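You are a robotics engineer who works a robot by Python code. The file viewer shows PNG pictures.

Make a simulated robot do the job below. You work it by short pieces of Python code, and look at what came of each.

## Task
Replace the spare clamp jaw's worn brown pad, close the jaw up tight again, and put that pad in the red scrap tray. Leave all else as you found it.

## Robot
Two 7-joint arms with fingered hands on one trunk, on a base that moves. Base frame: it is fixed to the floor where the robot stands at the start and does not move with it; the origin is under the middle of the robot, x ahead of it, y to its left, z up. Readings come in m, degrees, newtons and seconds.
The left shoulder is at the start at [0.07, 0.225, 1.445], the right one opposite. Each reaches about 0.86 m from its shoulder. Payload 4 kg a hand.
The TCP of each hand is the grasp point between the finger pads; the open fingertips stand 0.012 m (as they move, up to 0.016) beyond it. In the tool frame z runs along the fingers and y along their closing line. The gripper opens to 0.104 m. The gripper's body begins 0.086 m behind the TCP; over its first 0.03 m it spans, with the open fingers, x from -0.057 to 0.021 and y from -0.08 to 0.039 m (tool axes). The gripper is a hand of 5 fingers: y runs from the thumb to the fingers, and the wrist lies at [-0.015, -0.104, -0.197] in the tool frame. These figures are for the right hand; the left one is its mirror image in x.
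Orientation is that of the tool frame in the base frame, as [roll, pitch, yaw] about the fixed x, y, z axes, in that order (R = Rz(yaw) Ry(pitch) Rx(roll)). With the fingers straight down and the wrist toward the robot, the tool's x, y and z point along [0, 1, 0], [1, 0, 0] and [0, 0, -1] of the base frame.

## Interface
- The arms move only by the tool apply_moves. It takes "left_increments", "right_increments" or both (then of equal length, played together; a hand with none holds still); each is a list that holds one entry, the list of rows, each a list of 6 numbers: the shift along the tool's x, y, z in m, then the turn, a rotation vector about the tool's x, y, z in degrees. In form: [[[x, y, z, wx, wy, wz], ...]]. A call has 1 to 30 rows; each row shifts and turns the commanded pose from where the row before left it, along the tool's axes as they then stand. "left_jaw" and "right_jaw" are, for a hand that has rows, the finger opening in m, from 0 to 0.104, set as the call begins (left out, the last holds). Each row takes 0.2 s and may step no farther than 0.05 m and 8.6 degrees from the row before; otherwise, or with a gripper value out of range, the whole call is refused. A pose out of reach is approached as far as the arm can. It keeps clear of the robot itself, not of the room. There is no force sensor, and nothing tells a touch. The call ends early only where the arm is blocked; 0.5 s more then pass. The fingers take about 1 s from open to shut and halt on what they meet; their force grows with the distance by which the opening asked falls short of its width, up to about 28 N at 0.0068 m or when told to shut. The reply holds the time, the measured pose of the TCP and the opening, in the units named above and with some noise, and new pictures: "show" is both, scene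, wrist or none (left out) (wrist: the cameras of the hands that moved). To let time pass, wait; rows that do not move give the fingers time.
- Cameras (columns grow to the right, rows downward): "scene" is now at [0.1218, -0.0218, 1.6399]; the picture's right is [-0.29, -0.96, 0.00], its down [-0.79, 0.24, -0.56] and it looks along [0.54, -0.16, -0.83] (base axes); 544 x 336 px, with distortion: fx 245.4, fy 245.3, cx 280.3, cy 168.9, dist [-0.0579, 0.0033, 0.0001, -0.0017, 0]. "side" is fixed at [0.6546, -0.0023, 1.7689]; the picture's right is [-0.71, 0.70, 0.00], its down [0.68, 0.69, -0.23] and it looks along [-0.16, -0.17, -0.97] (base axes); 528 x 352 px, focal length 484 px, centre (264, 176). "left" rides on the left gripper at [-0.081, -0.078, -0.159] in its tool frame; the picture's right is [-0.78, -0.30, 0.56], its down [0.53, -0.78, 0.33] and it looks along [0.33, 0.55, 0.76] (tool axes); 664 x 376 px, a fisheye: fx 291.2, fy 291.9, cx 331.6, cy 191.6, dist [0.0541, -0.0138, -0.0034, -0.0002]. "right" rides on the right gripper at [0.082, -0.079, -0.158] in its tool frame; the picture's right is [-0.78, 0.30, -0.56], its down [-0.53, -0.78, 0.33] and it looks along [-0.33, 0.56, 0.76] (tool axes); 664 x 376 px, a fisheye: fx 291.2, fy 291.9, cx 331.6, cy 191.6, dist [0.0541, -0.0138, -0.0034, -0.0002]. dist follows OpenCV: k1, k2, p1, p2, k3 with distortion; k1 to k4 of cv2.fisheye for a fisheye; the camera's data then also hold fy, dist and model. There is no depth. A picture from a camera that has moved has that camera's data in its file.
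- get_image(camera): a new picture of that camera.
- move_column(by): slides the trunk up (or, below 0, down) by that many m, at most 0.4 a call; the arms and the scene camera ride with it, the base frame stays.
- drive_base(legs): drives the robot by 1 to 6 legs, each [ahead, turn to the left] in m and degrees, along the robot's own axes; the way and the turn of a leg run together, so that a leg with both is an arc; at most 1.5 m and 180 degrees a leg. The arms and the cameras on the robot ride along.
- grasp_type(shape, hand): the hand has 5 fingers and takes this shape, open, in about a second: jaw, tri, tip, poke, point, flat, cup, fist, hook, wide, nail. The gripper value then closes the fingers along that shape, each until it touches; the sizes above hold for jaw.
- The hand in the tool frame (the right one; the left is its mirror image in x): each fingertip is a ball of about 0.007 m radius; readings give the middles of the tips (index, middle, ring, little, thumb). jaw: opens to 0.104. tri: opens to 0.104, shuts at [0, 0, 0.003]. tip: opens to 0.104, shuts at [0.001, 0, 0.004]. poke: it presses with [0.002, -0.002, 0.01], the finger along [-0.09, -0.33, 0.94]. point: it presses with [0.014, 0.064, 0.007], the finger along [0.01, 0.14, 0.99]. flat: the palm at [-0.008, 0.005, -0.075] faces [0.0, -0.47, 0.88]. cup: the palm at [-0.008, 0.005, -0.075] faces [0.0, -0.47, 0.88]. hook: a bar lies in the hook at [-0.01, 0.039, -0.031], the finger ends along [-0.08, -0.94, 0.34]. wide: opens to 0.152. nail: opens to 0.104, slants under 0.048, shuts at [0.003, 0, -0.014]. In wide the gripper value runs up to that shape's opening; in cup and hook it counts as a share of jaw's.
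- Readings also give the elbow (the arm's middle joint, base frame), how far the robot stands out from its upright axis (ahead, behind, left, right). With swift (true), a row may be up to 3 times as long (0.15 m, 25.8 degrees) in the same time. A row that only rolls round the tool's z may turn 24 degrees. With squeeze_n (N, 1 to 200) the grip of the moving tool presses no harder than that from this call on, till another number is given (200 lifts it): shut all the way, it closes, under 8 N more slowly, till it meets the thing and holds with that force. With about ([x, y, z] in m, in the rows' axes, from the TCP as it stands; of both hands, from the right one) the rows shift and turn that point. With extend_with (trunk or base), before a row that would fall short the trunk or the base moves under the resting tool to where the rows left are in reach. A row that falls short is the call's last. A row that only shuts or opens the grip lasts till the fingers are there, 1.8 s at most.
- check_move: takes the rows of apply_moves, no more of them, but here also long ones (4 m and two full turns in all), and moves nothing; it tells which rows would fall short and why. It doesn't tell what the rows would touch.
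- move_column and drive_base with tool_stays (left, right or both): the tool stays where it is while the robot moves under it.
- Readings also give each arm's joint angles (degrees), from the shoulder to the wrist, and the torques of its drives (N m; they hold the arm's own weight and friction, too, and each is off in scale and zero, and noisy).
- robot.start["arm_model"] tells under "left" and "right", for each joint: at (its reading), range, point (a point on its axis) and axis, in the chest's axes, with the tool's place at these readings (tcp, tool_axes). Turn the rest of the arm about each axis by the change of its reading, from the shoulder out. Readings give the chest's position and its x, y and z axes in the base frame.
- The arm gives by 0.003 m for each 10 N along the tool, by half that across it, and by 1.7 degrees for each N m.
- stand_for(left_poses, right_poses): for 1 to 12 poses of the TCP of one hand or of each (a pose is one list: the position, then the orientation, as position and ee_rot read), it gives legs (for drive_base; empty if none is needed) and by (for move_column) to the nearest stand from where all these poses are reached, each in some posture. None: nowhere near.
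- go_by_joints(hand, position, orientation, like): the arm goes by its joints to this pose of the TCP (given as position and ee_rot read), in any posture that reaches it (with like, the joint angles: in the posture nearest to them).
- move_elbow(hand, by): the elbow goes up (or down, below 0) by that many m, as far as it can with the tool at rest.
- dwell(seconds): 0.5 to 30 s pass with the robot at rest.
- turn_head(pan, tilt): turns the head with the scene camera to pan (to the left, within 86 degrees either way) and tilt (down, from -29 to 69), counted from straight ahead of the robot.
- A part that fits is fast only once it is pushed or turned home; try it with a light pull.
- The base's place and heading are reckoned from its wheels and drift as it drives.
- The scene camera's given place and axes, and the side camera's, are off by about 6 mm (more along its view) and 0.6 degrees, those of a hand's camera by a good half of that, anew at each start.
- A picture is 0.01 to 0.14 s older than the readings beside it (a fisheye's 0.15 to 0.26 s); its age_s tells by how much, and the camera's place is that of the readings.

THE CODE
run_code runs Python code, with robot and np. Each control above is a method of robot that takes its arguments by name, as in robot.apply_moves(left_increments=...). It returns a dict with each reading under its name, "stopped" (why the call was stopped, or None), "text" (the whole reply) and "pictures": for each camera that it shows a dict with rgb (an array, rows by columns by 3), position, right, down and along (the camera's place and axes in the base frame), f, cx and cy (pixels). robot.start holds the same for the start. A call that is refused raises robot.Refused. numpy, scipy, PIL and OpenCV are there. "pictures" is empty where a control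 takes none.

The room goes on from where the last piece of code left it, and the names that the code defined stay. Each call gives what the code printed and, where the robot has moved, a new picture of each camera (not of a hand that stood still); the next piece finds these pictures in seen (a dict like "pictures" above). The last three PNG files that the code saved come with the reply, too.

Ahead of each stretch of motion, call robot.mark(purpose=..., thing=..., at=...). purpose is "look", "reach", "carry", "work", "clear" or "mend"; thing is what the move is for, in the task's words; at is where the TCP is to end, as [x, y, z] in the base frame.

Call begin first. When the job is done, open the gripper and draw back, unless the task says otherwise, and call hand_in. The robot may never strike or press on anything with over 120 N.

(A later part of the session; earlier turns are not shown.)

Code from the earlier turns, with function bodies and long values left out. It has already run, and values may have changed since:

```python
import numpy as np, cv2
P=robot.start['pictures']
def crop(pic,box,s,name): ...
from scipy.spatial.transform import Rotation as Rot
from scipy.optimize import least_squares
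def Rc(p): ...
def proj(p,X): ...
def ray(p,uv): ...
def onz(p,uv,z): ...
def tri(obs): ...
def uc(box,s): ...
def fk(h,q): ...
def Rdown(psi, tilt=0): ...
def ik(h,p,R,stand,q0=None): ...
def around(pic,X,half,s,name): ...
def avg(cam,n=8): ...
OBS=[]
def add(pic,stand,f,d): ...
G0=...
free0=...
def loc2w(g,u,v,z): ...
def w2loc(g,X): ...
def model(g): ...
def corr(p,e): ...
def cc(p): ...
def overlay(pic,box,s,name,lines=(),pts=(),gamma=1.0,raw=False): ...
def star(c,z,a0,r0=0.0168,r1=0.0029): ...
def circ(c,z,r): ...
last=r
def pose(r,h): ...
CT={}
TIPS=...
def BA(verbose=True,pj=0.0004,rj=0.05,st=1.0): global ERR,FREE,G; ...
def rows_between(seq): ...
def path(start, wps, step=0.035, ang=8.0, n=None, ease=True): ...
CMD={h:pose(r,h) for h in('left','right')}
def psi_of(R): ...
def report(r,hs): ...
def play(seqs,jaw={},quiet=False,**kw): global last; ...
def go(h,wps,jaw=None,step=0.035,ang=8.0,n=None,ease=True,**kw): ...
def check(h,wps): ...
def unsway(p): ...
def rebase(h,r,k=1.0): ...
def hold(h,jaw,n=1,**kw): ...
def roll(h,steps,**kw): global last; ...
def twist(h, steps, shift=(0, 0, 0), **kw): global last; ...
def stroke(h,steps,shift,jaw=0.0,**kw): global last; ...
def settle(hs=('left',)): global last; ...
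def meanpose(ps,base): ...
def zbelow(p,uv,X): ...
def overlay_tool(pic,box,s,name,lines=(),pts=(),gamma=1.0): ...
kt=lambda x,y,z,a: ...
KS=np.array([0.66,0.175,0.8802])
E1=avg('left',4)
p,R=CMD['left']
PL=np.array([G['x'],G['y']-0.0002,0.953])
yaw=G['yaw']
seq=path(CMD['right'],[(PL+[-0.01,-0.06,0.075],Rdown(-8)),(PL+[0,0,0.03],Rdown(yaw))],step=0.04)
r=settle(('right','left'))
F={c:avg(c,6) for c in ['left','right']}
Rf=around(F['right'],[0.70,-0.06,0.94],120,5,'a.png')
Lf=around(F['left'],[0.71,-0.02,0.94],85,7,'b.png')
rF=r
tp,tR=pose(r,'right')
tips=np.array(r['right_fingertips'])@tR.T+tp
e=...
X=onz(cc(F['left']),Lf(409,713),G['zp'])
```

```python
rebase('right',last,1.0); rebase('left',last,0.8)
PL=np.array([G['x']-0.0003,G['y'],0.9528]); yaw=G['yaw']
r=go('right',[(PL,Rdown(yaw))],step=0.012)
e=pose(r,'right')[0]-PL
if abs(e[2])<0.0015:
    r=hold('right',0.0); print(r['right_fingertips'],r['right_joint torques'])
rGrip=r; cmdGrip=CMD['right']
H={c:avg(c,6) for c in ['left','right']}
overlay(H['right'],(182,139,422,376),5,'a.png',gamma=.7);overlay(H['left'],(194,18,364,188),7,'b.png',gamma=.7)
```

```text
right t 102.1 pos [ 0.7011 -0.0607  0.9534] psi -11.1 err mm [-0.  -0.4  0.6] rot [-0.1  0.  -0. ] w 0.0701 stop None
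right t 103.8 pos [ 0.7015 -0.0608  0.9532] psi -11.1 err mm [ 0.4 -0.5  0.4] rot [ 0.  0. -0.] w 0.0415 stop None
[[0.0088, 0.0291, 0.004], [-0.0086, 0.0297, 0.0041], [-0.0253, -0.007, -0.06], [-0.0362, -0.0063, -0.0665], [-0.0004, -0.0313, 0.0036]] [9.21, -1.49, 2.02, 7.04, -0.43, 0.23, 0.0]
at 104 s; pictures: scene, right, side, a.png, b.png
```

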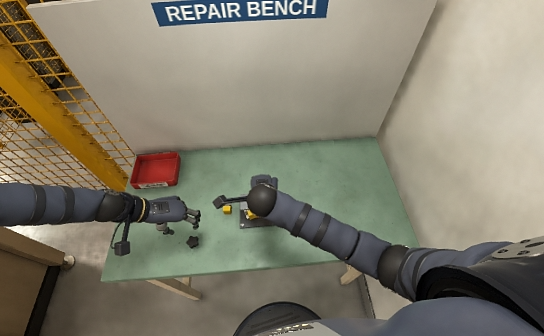

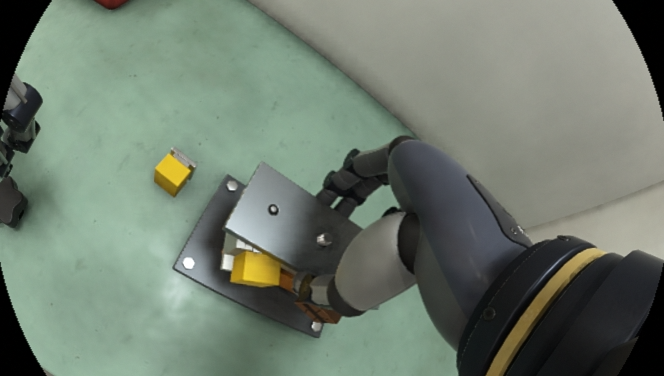

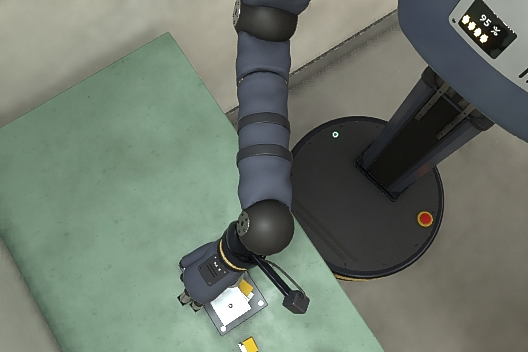

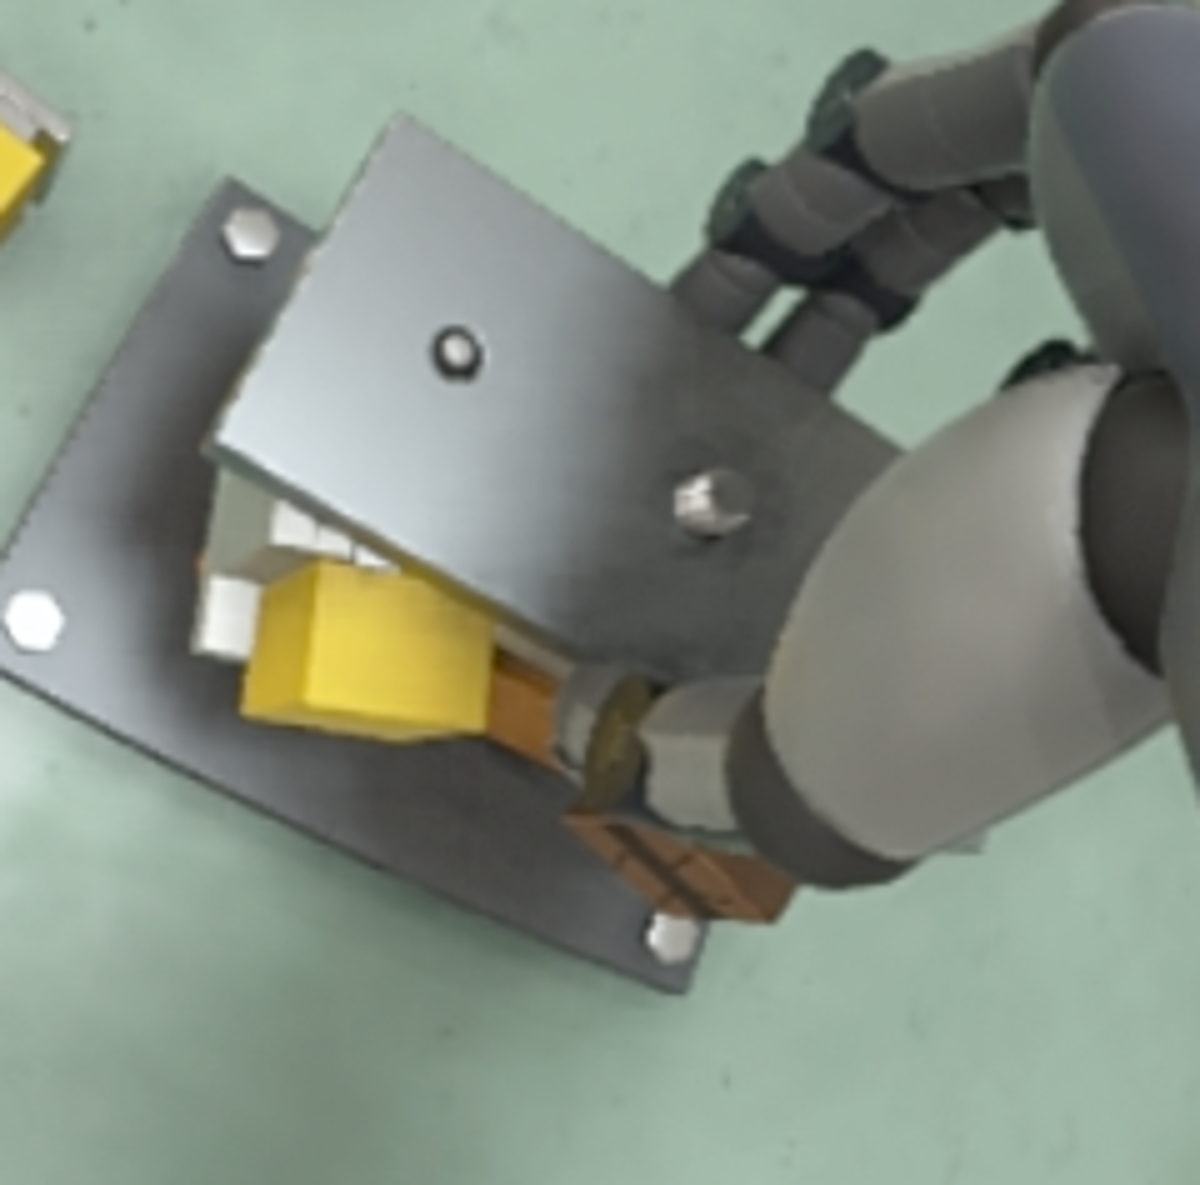

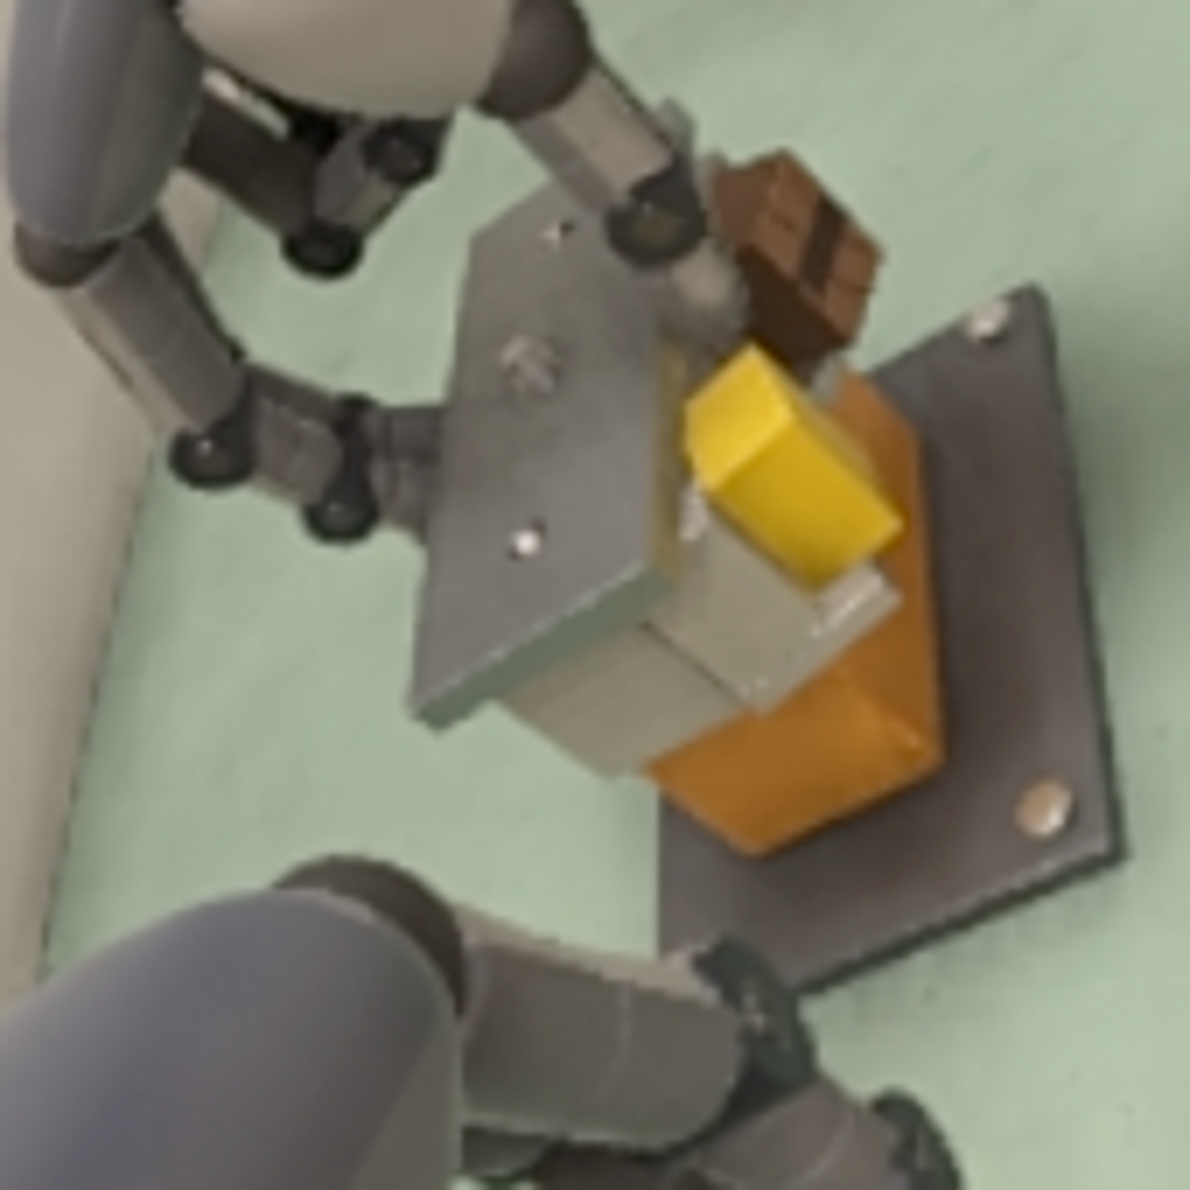

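```python
p,R=CMD['right']
robot.mark(purpose='carry',thing='keeper plate of the clamp jaw',at=[0.735,-0.26,1.0])
seq=[(p+[0,0,z],R) for z in (0,.002,.005,.009,.014,.020,.026,.03)]
r=play({'right':seq+[seq[-1]]}); print(r['right_fingertips'],r['right_joint torques'])
I={c:avg(c,6) for c in ['left','right']}; rI=r
overlay(I['right'],(182,139,422,376),5,'a.png',gamma=.7);overlay(I['left'],(194,18,364,188),7,'b.png',gamma=.7)
```

```text
right t 105.5 pos [ 0.6998 -0.0613  0.9838] psi -11.1 err mm [-1.3 -1.   1. ] rot [ 0.  0. -0.] w 0.0402 stop None
[[0.0088, 0.0291, 0.004], [-0.0083, 0.0286, 0.0047], [-0.0245, -0.0051, -0.066], [-0.0374, -0.0055, -0.0706], [-0.0004, -0.0313, 0.0036]] [10.2, -1.31, 2.53, 7.34, -0.66, 0.41, -0.03]
at 106 s; pictures: scene, right, side, a.png, b.png
```

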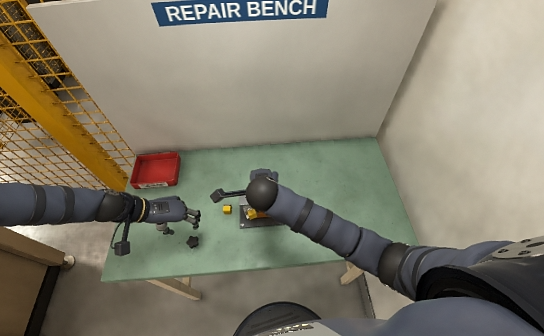

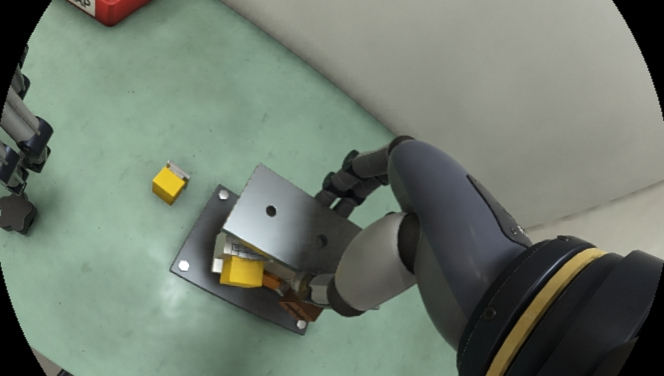

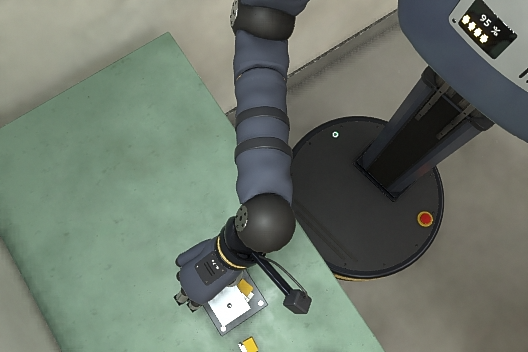

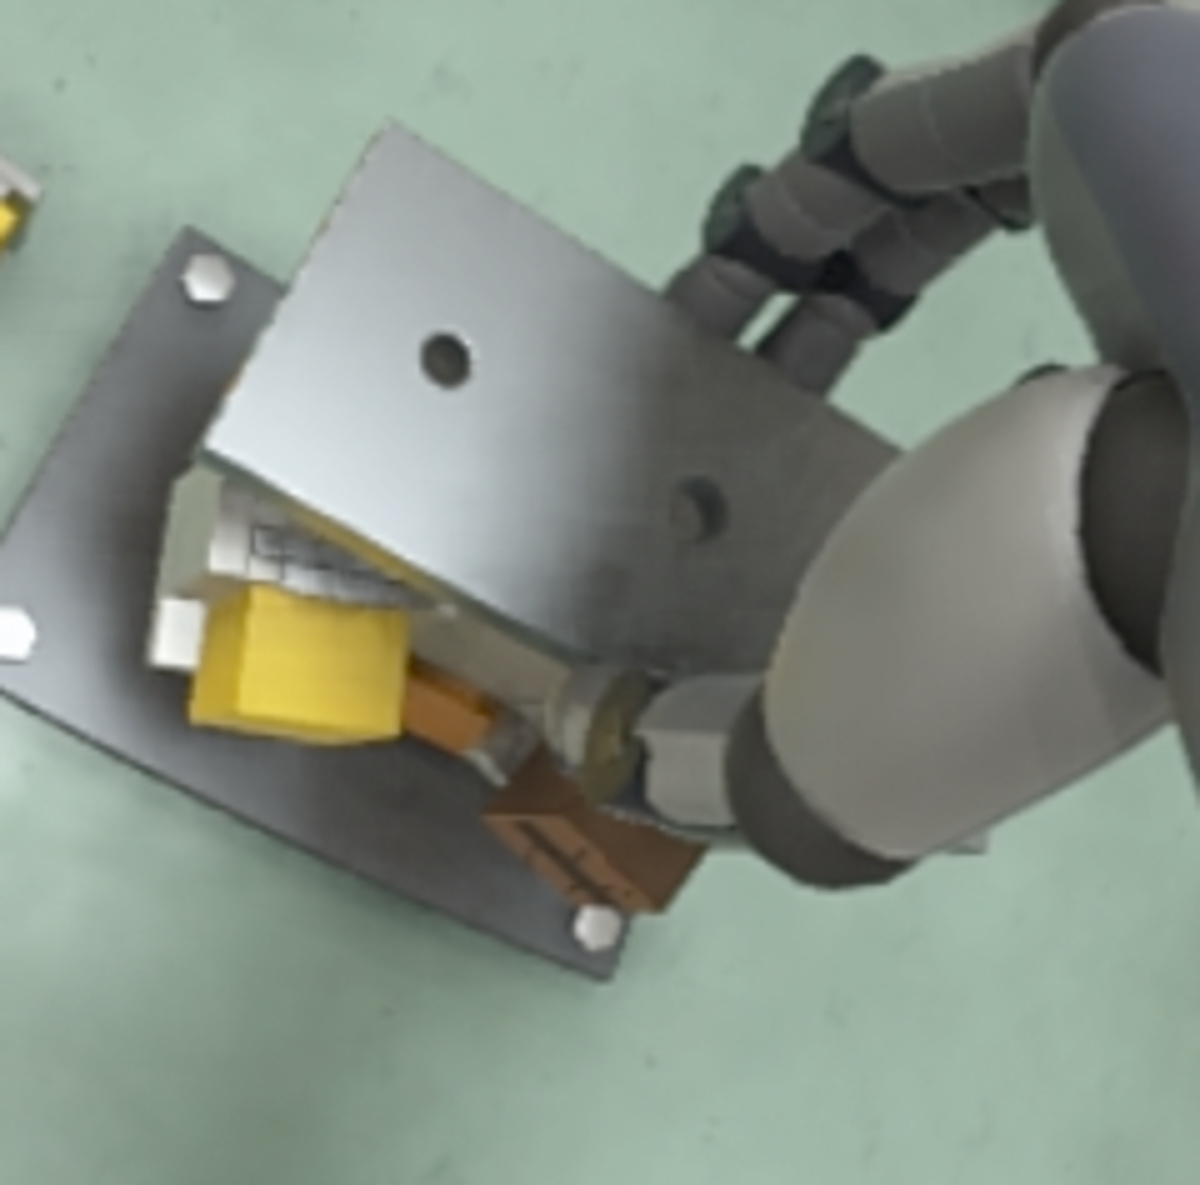

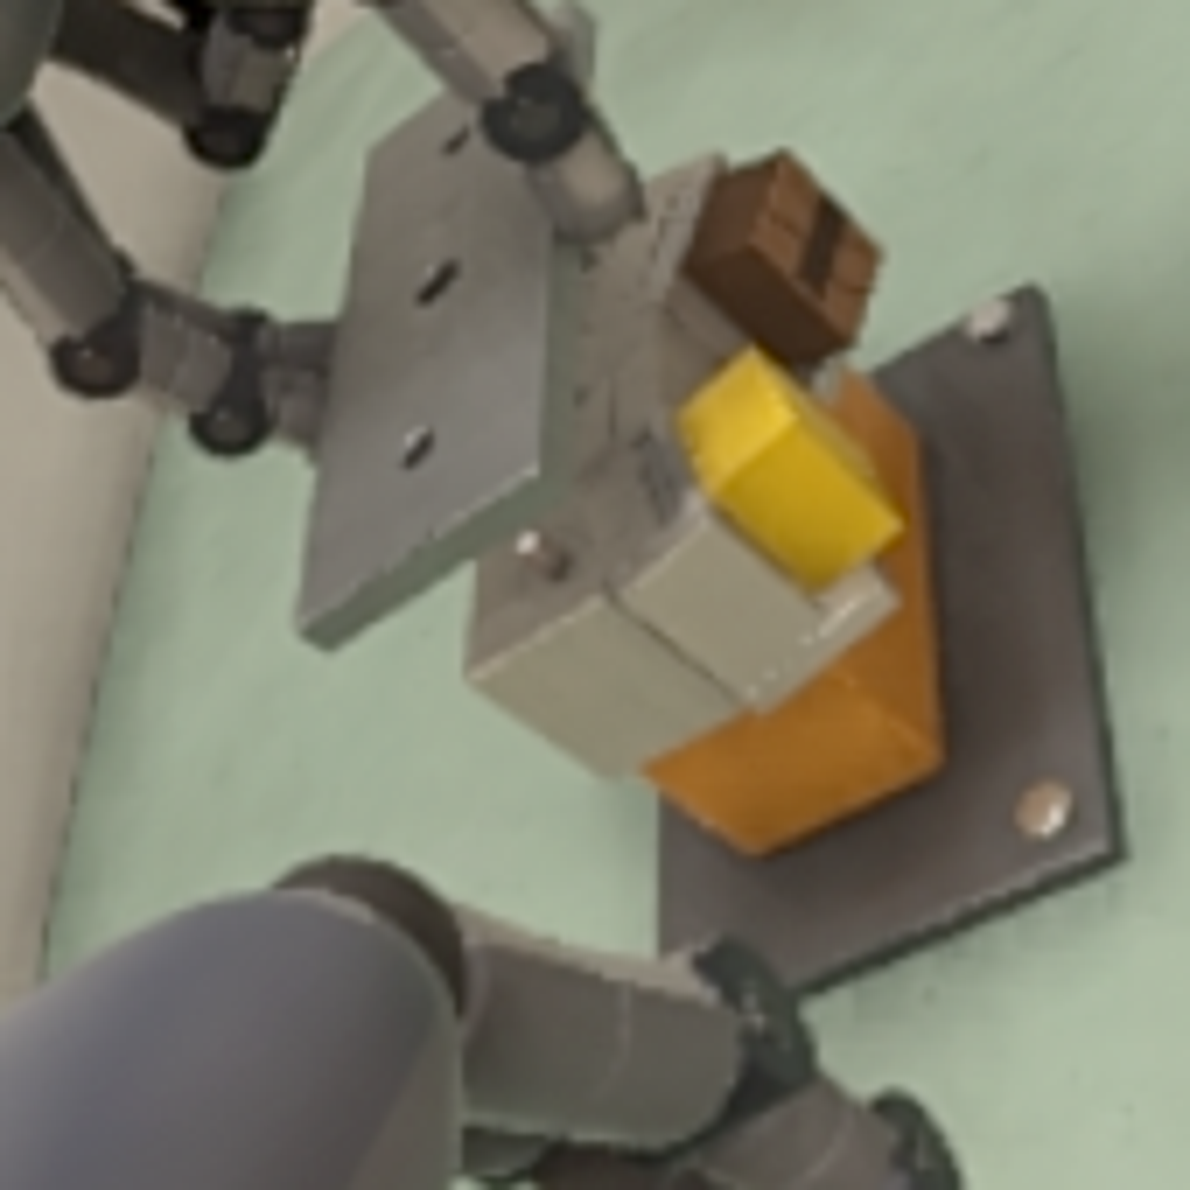

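```python
Ia=uc((182,139),5)
for uv in[(237,713),(398,737),(251,586),(409,614)]:
    X=onz(cc(I['right']),Ia(*uv),0.9449); print(X.round(4),w2loc(G,X).round(4))
PARK=np.array([0.70,-0.25,0.985])
nb=np.array([np.cos(np.radians(G['yaw']-18)),np.sin(np.radians(G['yaw']-18)),0]); wb=np.array([-nb[1],nb[0],0]); psiB=G['yaw']-18-90
BF=(FREE['brFR']+FREE['brFL'])/2; print(BF,psiB)
BP=BF+nb*0.008; BP[2]=0.9365
robot.mark(purpose='carry',thing='keeper plate of the clamp jaw',at=PARK.tolist())
r=go('right',[([0.70,-0.15,1.0],Rdown(12)),(PARK,Rdown(35))],step=0.03)
robot.mark(purpose='reach',thing='worn brown pad',at=BP.round(4).tolist())
r=robot.grasp_type(shape='tip',hand='left'); print(r['left_fingertips'])
r=go('left',[(BP+[0.005,0.09,0.075],Rdown(-108)),(BP+[0,0,0.04],Rdown(psiB))],jaw=0.034,step=0.035)
r=settle(('right','left')); print(r['left_fingertips'],r['right_fingertips'],r['left_elbow']); rJ=r
J={c:avg(c,6) for c in ['left','right']}
Lj=around(J['left'],[0.675,-0.07,0.945],100,6,'a.png');Rj=around(J['right'],[0.675,-0.07,0.96],85,7,'b.png')
```

```text
[ 0.6615 -0.0157  0.9449] [-0.0478  0.0361  0.9449]
[ 0.6646 -0.0397  0.9449] [-0.0402  0.0132  0.9449]
[ 0.6794 -0.0131  0.9449] [-0.0307  0.0421  0.9449]
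[ 0.6826 -0.0371  0.9449] [-0.0229  0.0191  0.9449]
[ 0.65441976 -0.07659318  0.94401594] -119.06876719269356
right t 107.5 pos [ 0.7001 -0.2502  0.9865] psi 35.0 err mm [ 0.1 -0.2  1.5] rot [0.1 0.1 0. ] w 0.0402 stop None
[[-0.0003, 0.0561, 0.0029], [0.0094, -0.0039, -0.0437], [0.0248, -0.0071, -0.0548], [0.0363, -0.008, -0.062], [0.0002, -0.059, 0.002]]
left t 110.6 pos [ 0.6619 -0.0798  0.9763] psi -119.0 err mm [ 0.5  0.7 -0.2] rot [ 0.3 -0.1  0.1] w 0.034 stop None
right t 111.1 pos [ 0.7003 -0.2503  0.986 ] psi 34.9 err mm [ 0.3 -0.3  1. ] rot [-0.1  0.1 -0.1] w 0.0398 stop None
left t 111.1 pos [ 0.6617 -0.0801  0.976 ] psi -118.9 err mm [ 0.3  0.4 -0.5] rot [ 0.3 -0.1  0.2] w 0.034 stop None
[[0.0003, 0.0237, 0.004], [0.009, -0.0038, -0.0467], [0.0248, -0.0071, -0.0548], [0.0371, -0.0081, -0.0605], [0.0002, -0.0253, 0.0032]] [[0.0088, 0.0291, 0.004], [-0.0091, 0.0286, 0.0045], [-0.0256, -0.004, -0.0649], [-0.0374, -0.0055, -0.0706], [-0.0004, -0.0313, 0.0036]] [0.6129, 0.215, 1.3676]
a.png box (257, 175, 457, 375) scale 6
b.png box (101, -30, 271, 140) scale 7
at 111 s; pictures: scene, right, left, side, a.png, b.png
```

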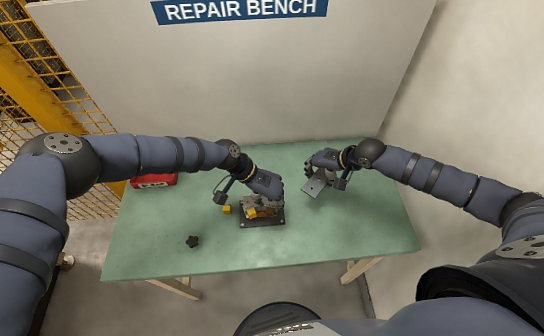

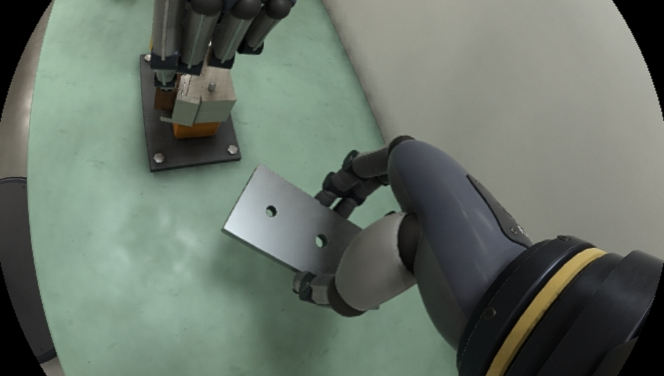

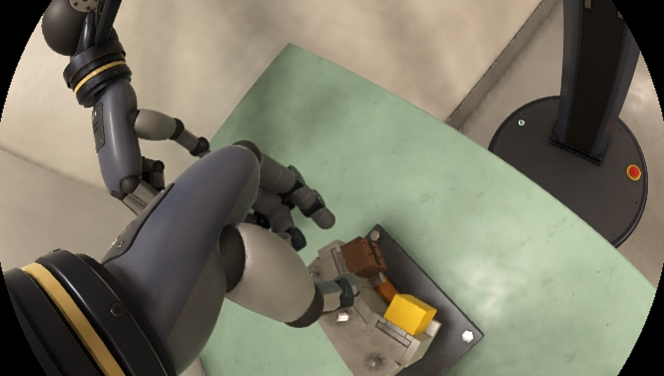

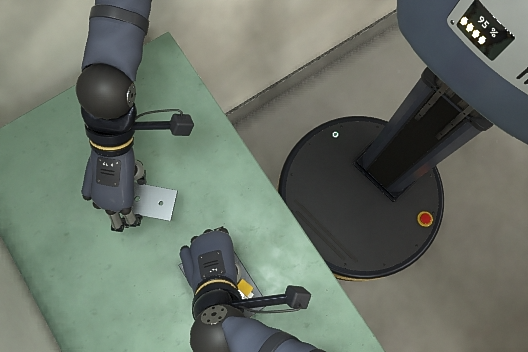

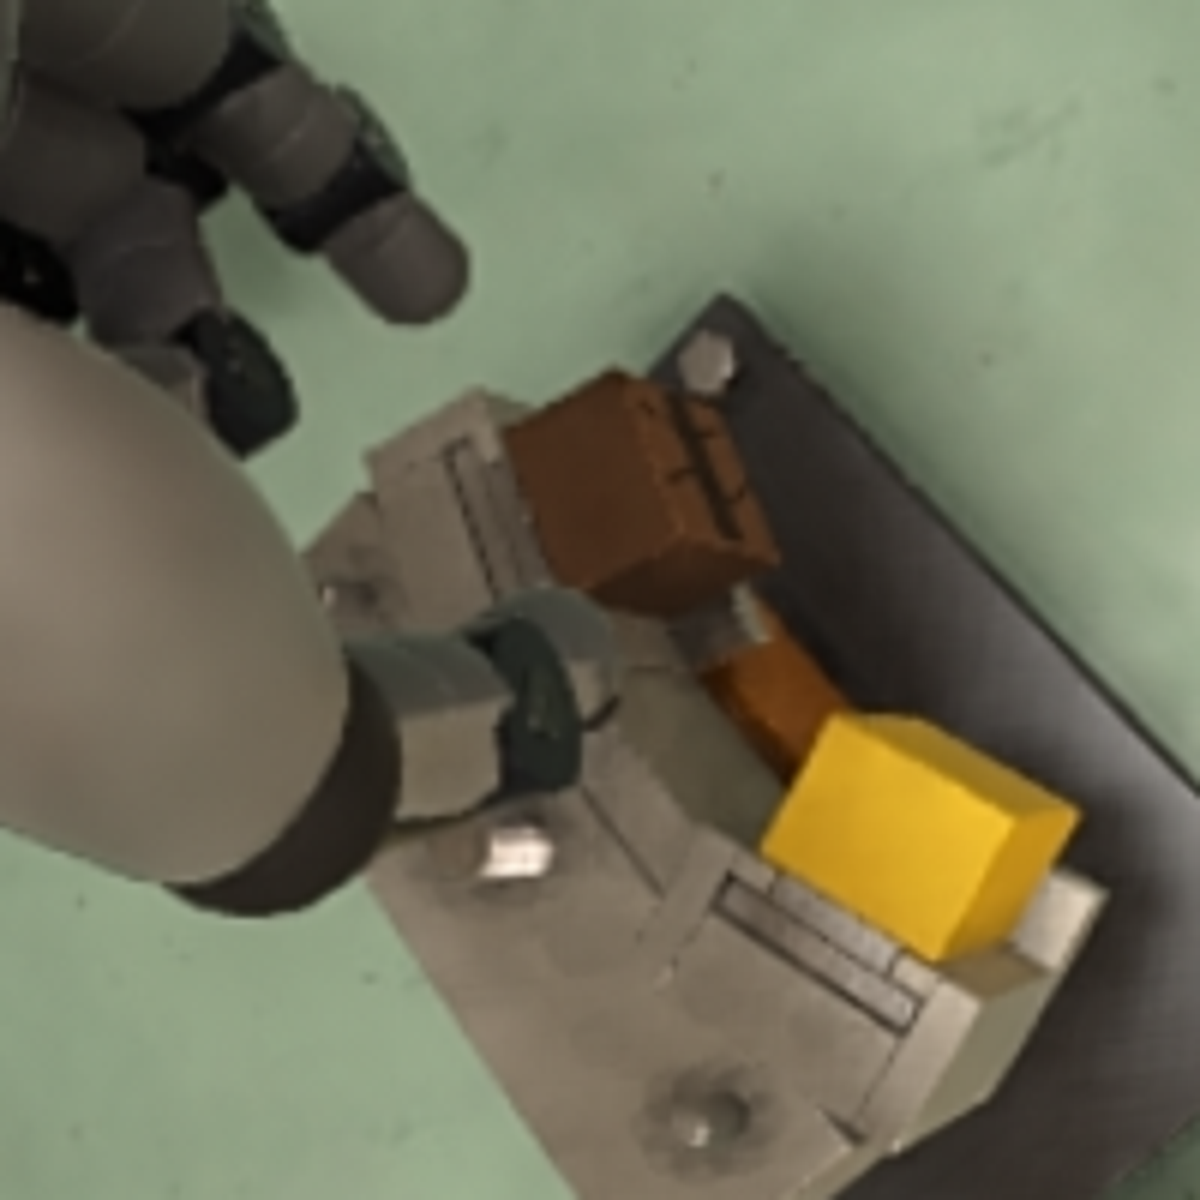

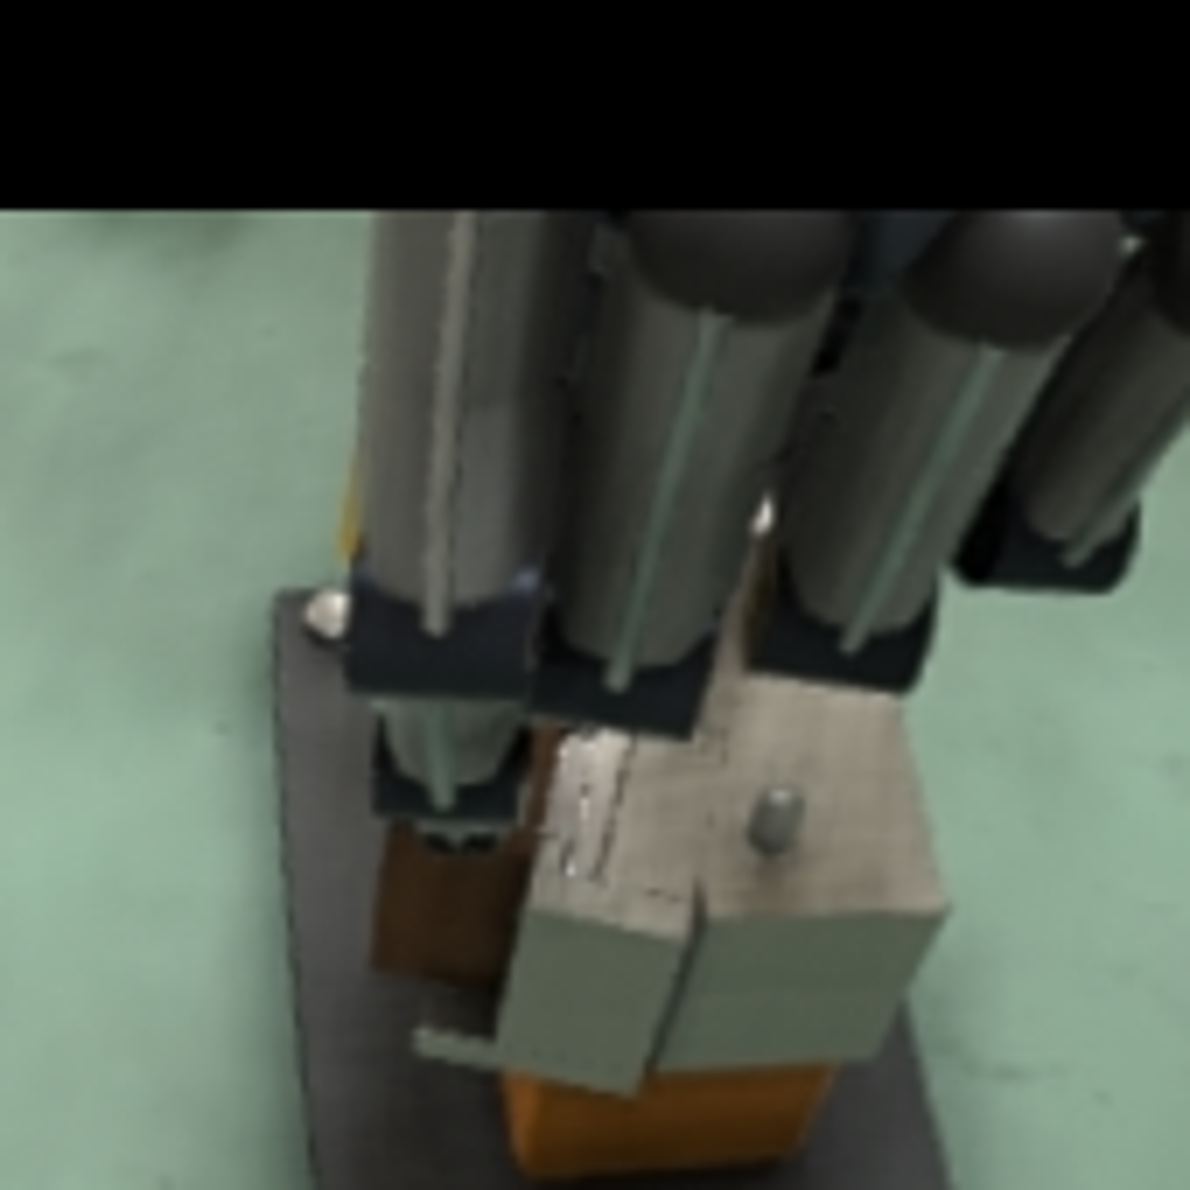

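```python
Ya=overlay(J['left'],(355,285,445,370),13,'a.png',gamma=.8)
Ba=overlay(J['left'],(305,225,395,295),14,'b.png',gamma=.55)
Rb=overlay(J['right'],(135,50,250,175),9,'c.png',gamma=.7)
```

```text
at 111 s; pictures: a.png, b.png, c.png
```

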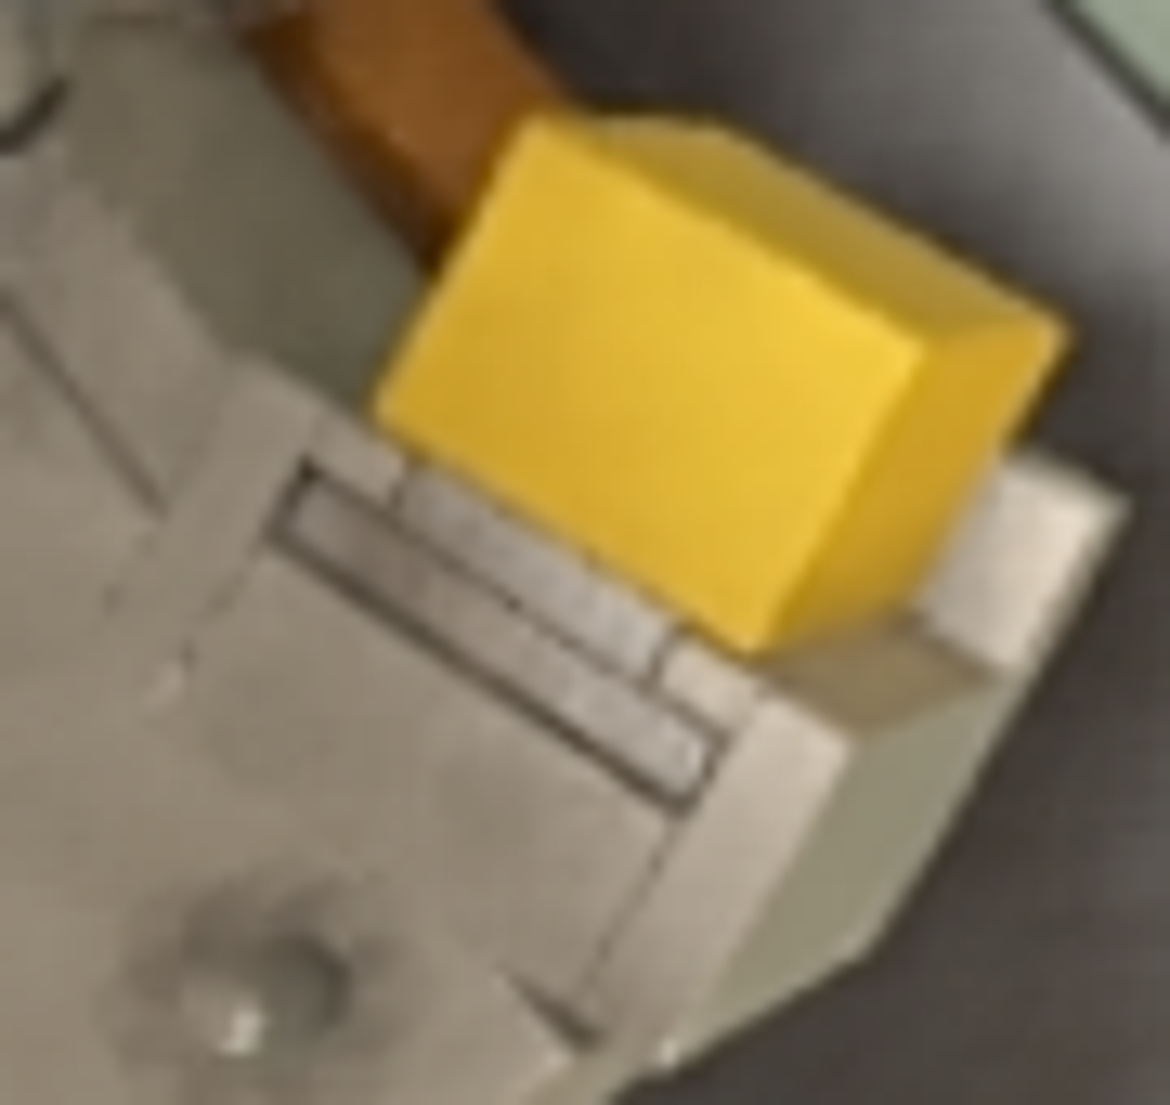

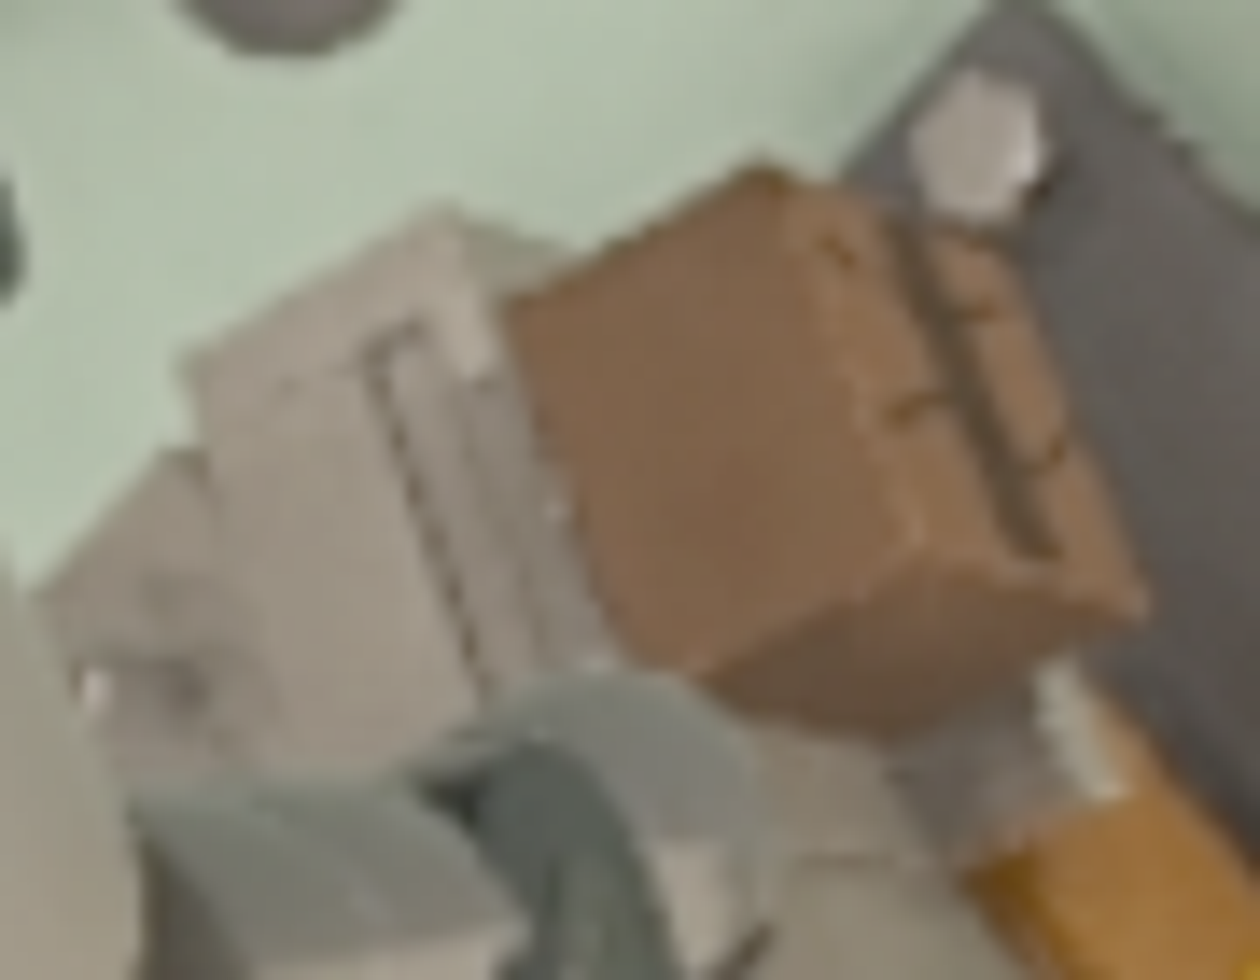

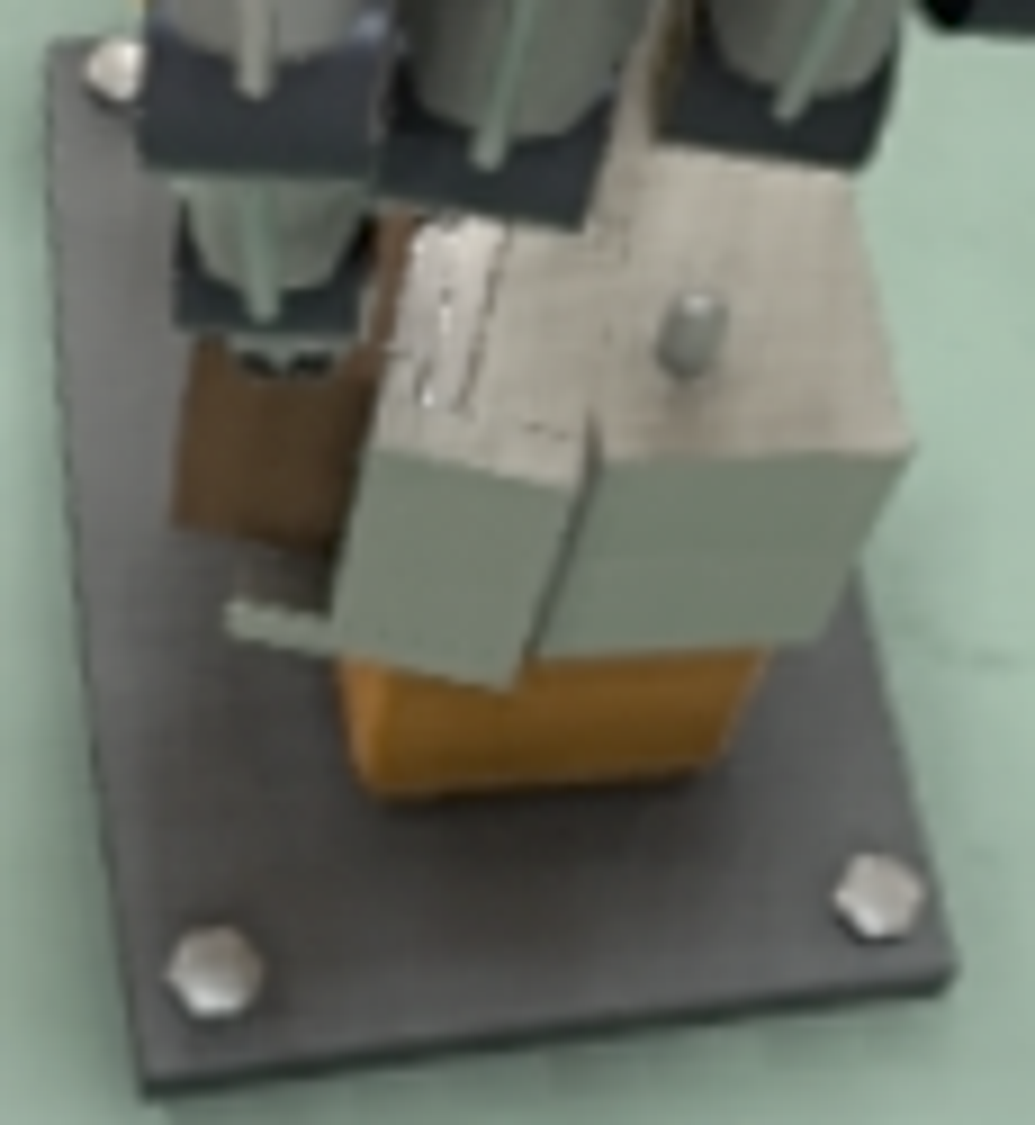

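```python
G0.update(phi=18,uo=-.026,vo=.030,d=.018,hw=.012,zr=.945,zrb=.916,n1=.003,n2=.0065,hf=.012,hn=.007,zt=.9462,n0=0.0,hb=.018,nbk=.018,ubody=.018,vbody=.052)
def padframe(g,sg):
    a=np.radians(g['yaw']+sg*g['phi']); n=np.array([np.cos(a),np.sin(a),0]); w=np.array([-n[1],n[0],0])
    return loc2w(g,g['uo'],sg*g['vo'],0),n,w
_model0=model
def model(g):
    M=_model0(g)
    for sg,c in((1,'Y'),(-1,'B')):
        o,n,w=padframe(g,sg); Z=np.array([0,0,1.])
        for s,t in((sg,'o'),(-sg,'i')):
            M[c+'tf'+t]=o-g['d']*n+s*g['hw']*w+Z*g['zr']; M[c+'tb'+t]=o+s*g['hw']*w+Z*g['zr']; M[c+'bf'+t]=o-g['d']*n+s*g['hw']*w+Z*g['zrb']
            M[c+'sf'+t]=o+g['n1']*n+s*g['hf']*w+Z*g['zt']; M[c+'sb'+t]=o+g['n2']*n+s*g['hf']*w+Z*g['zt']; M[c+'nk'+t]=o+g['n1']*n+s*g['hn']*w+Z*g['zt']
            M[c+'kf'+t]=o+g['n0']*n+s*g['hb']*w+Z*g['zt']; M[c+'kb'+t]=o+g['nbk']*n+s*g['hb']*w+Z*g['zt']
    M['bodyR']=loc2w(g,g['ubody'],-g['vbody'],g['zt']);M['bodyL']=loc2w(g,g['ubody'],g['vbody'],g['zt'])
    M['yFR']=M['Ytfi'];M['yFL']=M['Ytfo'];M['brFR']=M['Btfo'];M['brFL']=M['Btfi']
    return M
for k in('brFR','brFL','yFR','yFL'): free0.pop(k)
add(J['left'],1,Ya,dict(Ytfi=(532,113),Ytfo=(927,347),Ytbi=(372,410),Ytbo=(752,657),Ybfo=(1072,330),Ysfi=(309,463),Ysbi=(273,533),Ysbo=(682,812),Ysfo=(724,744),Ynki=(393,503),Ynko=(655,685),Ykfo=(850,738)))
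def more(f,d): OBS[-1][2].update({k:np.array(f(*v)) for k,v in d.items()})
more(Ba,dict(Btfo=(765,152),Btfi=(925,560),Btbo=(500,305),Bbfi=(1150,610),Bsfo=(420,322),Bsbo=(369,356),Bkfo=(441,203),Bkbo=(178,360),sFR=(977,145)))
more(Lj,dict(bFR=(724,292)))
add(J['right'],1,Rb,dict(Bkfo=(372,449),Bkbo=(569,487),bodyR=(913,447),sFR=(215,970),sBR=(878,896),bFR=(142,1082),bBR=(955,972),Bbfo=(170,523),Bsbo=(463,412),bFL=(48,45)))
Ib=uc((194,18),7)
add(F['left'],1,Ib,dict(bodyL=(467,680),Ykbo=(607,595),Ykfo=(713,511),Ybfo=(823,590),Ybfi=(902,524),Bbfo=(886,255),Bbfi=(845,345))); o=OBS.pop()
[x for x in OBS if x[0] is F['left']][0][2].update(o[2])
BA(pj=0.0007,rj=0.1)
def pnp(pic,d,g=None,w=1.0):
    M=model(g or G); M.update(FREE); X=np.array([M[k] for k in d]); U=np.array(list(d.values())); p=cc(pic)
    s=least_squares(lambda e:np.r_[(proj(corr(p,e),X)-U).ravel()/.3,w*e/np.r_[[.001]*3,[.002]*3]],np.zeros(6),loss='soft_l1',f_scale=2)
    return corr(p,s.x),s
q,s=pnp(J['left'],OBS[-2][2])
for uv in[(110,200),(240,350)]: print(w2loc(G,onz(q,Ya(*uv),G['zt'])).round(4))
```

```text
side rms 0.23 {} jit [-0.  0. -0.] [-0.01  0.01 -0.01]
left rms 0.3 {'pFL': [-0.0, 0.9]} jit [-1.   0.1 -0.6] [ 0.07 -0.06 -0.03]
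right rms 0.3 {} jit [ 0.5  0.  -0.1] [-0.   -0.01  0.05]
left rms 0.27 {} jit [ 0.9 -0.3  1.3] [-0.02 -0.03 -0.02]
right rms 0.29 {'brFR': [-0.8, -0.2]} jit [-0.1 -0.9 -0.1] [-0.04  0.    0.02]
scene rms 0.26 {} jit [0.  0.1 0.1] [ 0.01 -0.01 -0.02]
left rms 0.51 {'brFL': [-0.8, -1.1], 'yFL': [-1.3, 1.4], 'bFL': [0.0, 0.9]} jit [-1.7 -1.1  0.7] [ 0.   -0.02 -0.08]
right rms 0.23 {} jit [-0.5 -0.2  0. ] [ 0.01 -0.   -0.02]
left rms 0.29 {} jit [ 0.4  0.4 -1.4] [-0.    0.07  0.08]
left rms 0.32 {'stud': [-0.8, -0.3]} jit [ 0.3  1.1 -2.6] [-0.14  0.06 -0.01]
right rms 0.31 {'stud': [0.2, 1.0]} jit [-0.1 -0.1 -0.3] [ 0.02 -0.04  0.  ]
right rms 0.29 {} jit [0.3 1.  0.5] [-0.01  0.01 -0.05]
left rms 3.0 {'pBL': [-0.9, 0.3], 'yFL': [0.3, 0.9], 'brFL': [0.9, -0.6], 'bodyL': [-1.0, -0.2], 'Ykbo': [1.6, 0.3], 'Ybfo': [11.5, -9.0], 'Ybfi': [-5.8, -10.1], 'Bbfi': [1.6, 0.6]} jit [ 0.5  0.7 -0. ] [-0.04 -0.02  0.01]
left rms 0.28 {'Ynki': [-0.9, 0.6]} jit [0.6 1.5 0.9] [-0.06  0.07  0.02]
right rms 0.27 {'Bkfo': [-0.2, -0.9]} jit [ 0.  -0.6 -0.5] [0.02 0.04 0.01]
tips right [[-0.4, 0.9], [-0.1, -0.5], [0.5, 1.6], [2.4, -0.5]]
tips left [[0.7, -0.3], [-0.3, -0.3], [-0.2, -1.3], [-2.2, -1.5]]
tips left [[0.7, -0.1], [0.2, -0.2]]
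tips right [[-1.1, 0.1], [-0.4, 0.3]]
x 0.7012(5), y -0.0605(4), yaw -11.0892(978), usf -0.0425(3), usb 0.0376(4), vs 0.0651(1), zs 0.8707(8), ubf -0.0519(3), ubb 0.0474(4), vb 0.0745(2), zb 0.8657(8), upf -0.0261(3), upb 0.0253(3), vp 0.0617(1), zp 0.9533(7), upin -0.0005(3), vpin 0.0401(1), zpin 0.9542(7), zk 0.9784(8), phi 18.0280(1555), uo -0.0264(3), vo 0.0306(1), d 0.0175(2), hw 0.0119(1), zr 0.9447(7), zrb 0.9152(8), n1 0.0039(2), n2 0.0083(2), hf 0.0130(1), hn 0.0084(2), zt 0.9455(7), n0 0.0007(2), hb 0.0186(2), nbk 0.0197(3), ubody 0.0213(5), vbody 0.0511(4)
spFR [0.7229 0.041  0.8891] [0.0017 0.1037 0.8891]
spFL [0.7298 0.063  0.8894] [0.0043 0.1266 0.8894]
stud [ 0.7008 -0.0606  0.9588] [-4.000e-04 -2.000e-04  9.588e-01]
left [ 0.4 -2.6  6.5] [-0.07  0.38  0.06]
right [ 5.8  1.3 -5.3] [-0.73  0.03 -0.15]
scene [0.2 1.9 6. ] [ 0.16 -0.13 -0.41]
side [-1.4  0.1 -2.3] [-0.19  0.29 -0.11]
odo [ 0.0004 -0.001  -0.0005]
[-0.0189  0.0013  0.9455]
[-0.0195  0.0124  0.9455]
at 111 s; pictures: none, as the robot has not moved
```

```python
d=[x for x in OBS if x[0] is F['left']][0][2]; d['Ybfo']=d.pop('Ybfi'); d.pop('Bbfi'); d.pop('Ykbo')
# better camera-in-tool from all still readings
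for h,prs in(('left',[(robot.start,P['left']),(rF,F['left']),(rGrip,H['left']),(rI,I['left']),(rJ,J['left'])]),('right',[(robot.start,P['right']),(rF,F['right']),(rGrip,H['right']),(rI,I['right']),(rJ,J['right'])])):
    Ts=[]
    for rr,pic in prs:
        p,R=pose(rr,h); Ts.append((R.T@(pic['position']-p),Rc(pic)@R))
    print(h,np.round([t[0] for t in Ts],4).tolist())
    CT[h]['position']=np.mean([t[0] for t in Ts],0); CT[h]['right'],CT[h]['down'],CT[h]['along']=Rot.from_matrix([t[1] for t in Ts]).mean().as_matrix()
TIPS.append(('left',np.array(rJ['left_fingertips'])[[0]],np.array([Lj(414,268)])))
BA(False,pj=0.0007,rj=0.1)
for h,X,u in TIPS: print(h,(proj(cc(CT[h]),X)-u).round(1).tolist())
def toolfromcam(q,h):
    c=cc(CT[h]); R=Rc(q).T@Rc(c); return q['position']-R@c['position'],R
obsJl=[x for x in OBS if x[0] is J['left']][0][2]; obsJr=[x for x in OBS if x[0] is J['right']][0][2]
q,s=pnp(J['left'],obsJl); tp,tR=toolfromcam(q,'left'); print('seen',tp.round(4),psi_of(tR),'read',rJ['left_position'],'cmd',CMD['left'][0].round(4))
oB,nb,wb=padframe(G,-1); psiB=np.degrees(np.arctan2(nb[1],nb[0]))-90
BP=oB-0.0108*nb; BP[2]=G['zr']-0.0035; print(BP.round(4),psiB)
```

```text
left [[-0.0808, -0.0791, -0.1575], [-0.0811, -0.0804, -0.1592], [-0.0812, -0.0803, -0.1592], [-0.0811, -0.0804, -0.1592], [-0.0806, -0.0783, -0.1595]]
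right [[0.0827, -0.0777, -0.1586], [0.0834, -0.0765, -0.1583], [0.0835, -0.0781, -0.1598], [0.0833, -0.0777, -0.1584], [0.0808, -0.0799, -0.1572]]
right [[-0.4, 0.9], [-0.1, -0.5], [0.5, 1.6], [2.2, -0.5]]
left [[0.6, -0.2], [-0.3, -0.2], [-0.1, -1.3], [-2.4, -2.6]]
left [[0.5, -0.1], [0.1, -0.2]]
right [[-1.1, 0.1], [-0.4, 0.2]]
left [[-0.1, 0.6]]
seen [ 0.662  -0.0808  0.9745] -118.94177271502285 read [0.6617, -0.0801, 0.976] cmd [ 0.6614 -0.0805  0.9765]
[ 0.6601 -0.0801  0.9416] -119.1144898429642
at 111 s; pictures: none, as the robot has not moved
```

```python
CMD['left']=(np.array([0.662,-0.0806,0.975]),CMD['left'][1])
BP[2]=0.9405
r=go('left',[(BP+[0,0,.014],Rdown(psiB+1)),(BP,Rdown(psiB+1))],jaw=0.031,step=0.012)
print(r['left_fingertips'],r['left_joint torques'])
r=hold('left',0.0); print(r['left_fingertips'],r['left_joint torques'])
rK=r; cmdB=CMD['left']
Kp={c:avg(c,8) for c in ['left','right']}
Lk=overlay(Kp['left'],(275,180,455,350),7,'a.png',gamma=.6);Rk=overlay(Kp['right'],(135,50,250,175),9,'b.png',gamma=.7)
```

```text
left t 112.2 pos [ 0.6591 -0.0802  0.9408] psi -118.2 err mm [-1.  -0.1  0.3] rot [ 0.2 -0.3 -0.1] w 0.0316 stop None
[[-0.0001, 0.0231, 0.0032], [0.009, -0.0038, -0.0467], [0.0248, -0.0071, -0.0548], [0.0363, -0.0073, -0.0618], [-0.0002, -0.0244, 0.0032]] [16.45, -2.88, 5.08, -0.14, 0.36, -0.13, 0.02]
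left t 113.5 pos [ 0.661  -0.0799  0.9405] psi -118.2 err mm [0.9 0.2 0. ] rot [ 0.2 -0.3 -0.1] w 0.0185 stop None
[[-0.0001, 0.0153, 0.004], [0.0089, -0.0041, -0.052], [0.0257, -0.0077, -0.06], [0.0364, -0.0084, -0.0658], [0.0005, -0.0158, 0.0021]] [16.36, -2.22, 4.93, -0.06, 0.33, -0.18, 0.07]
at 113 s; pictures: scene, left, side, a.png, b.png
```

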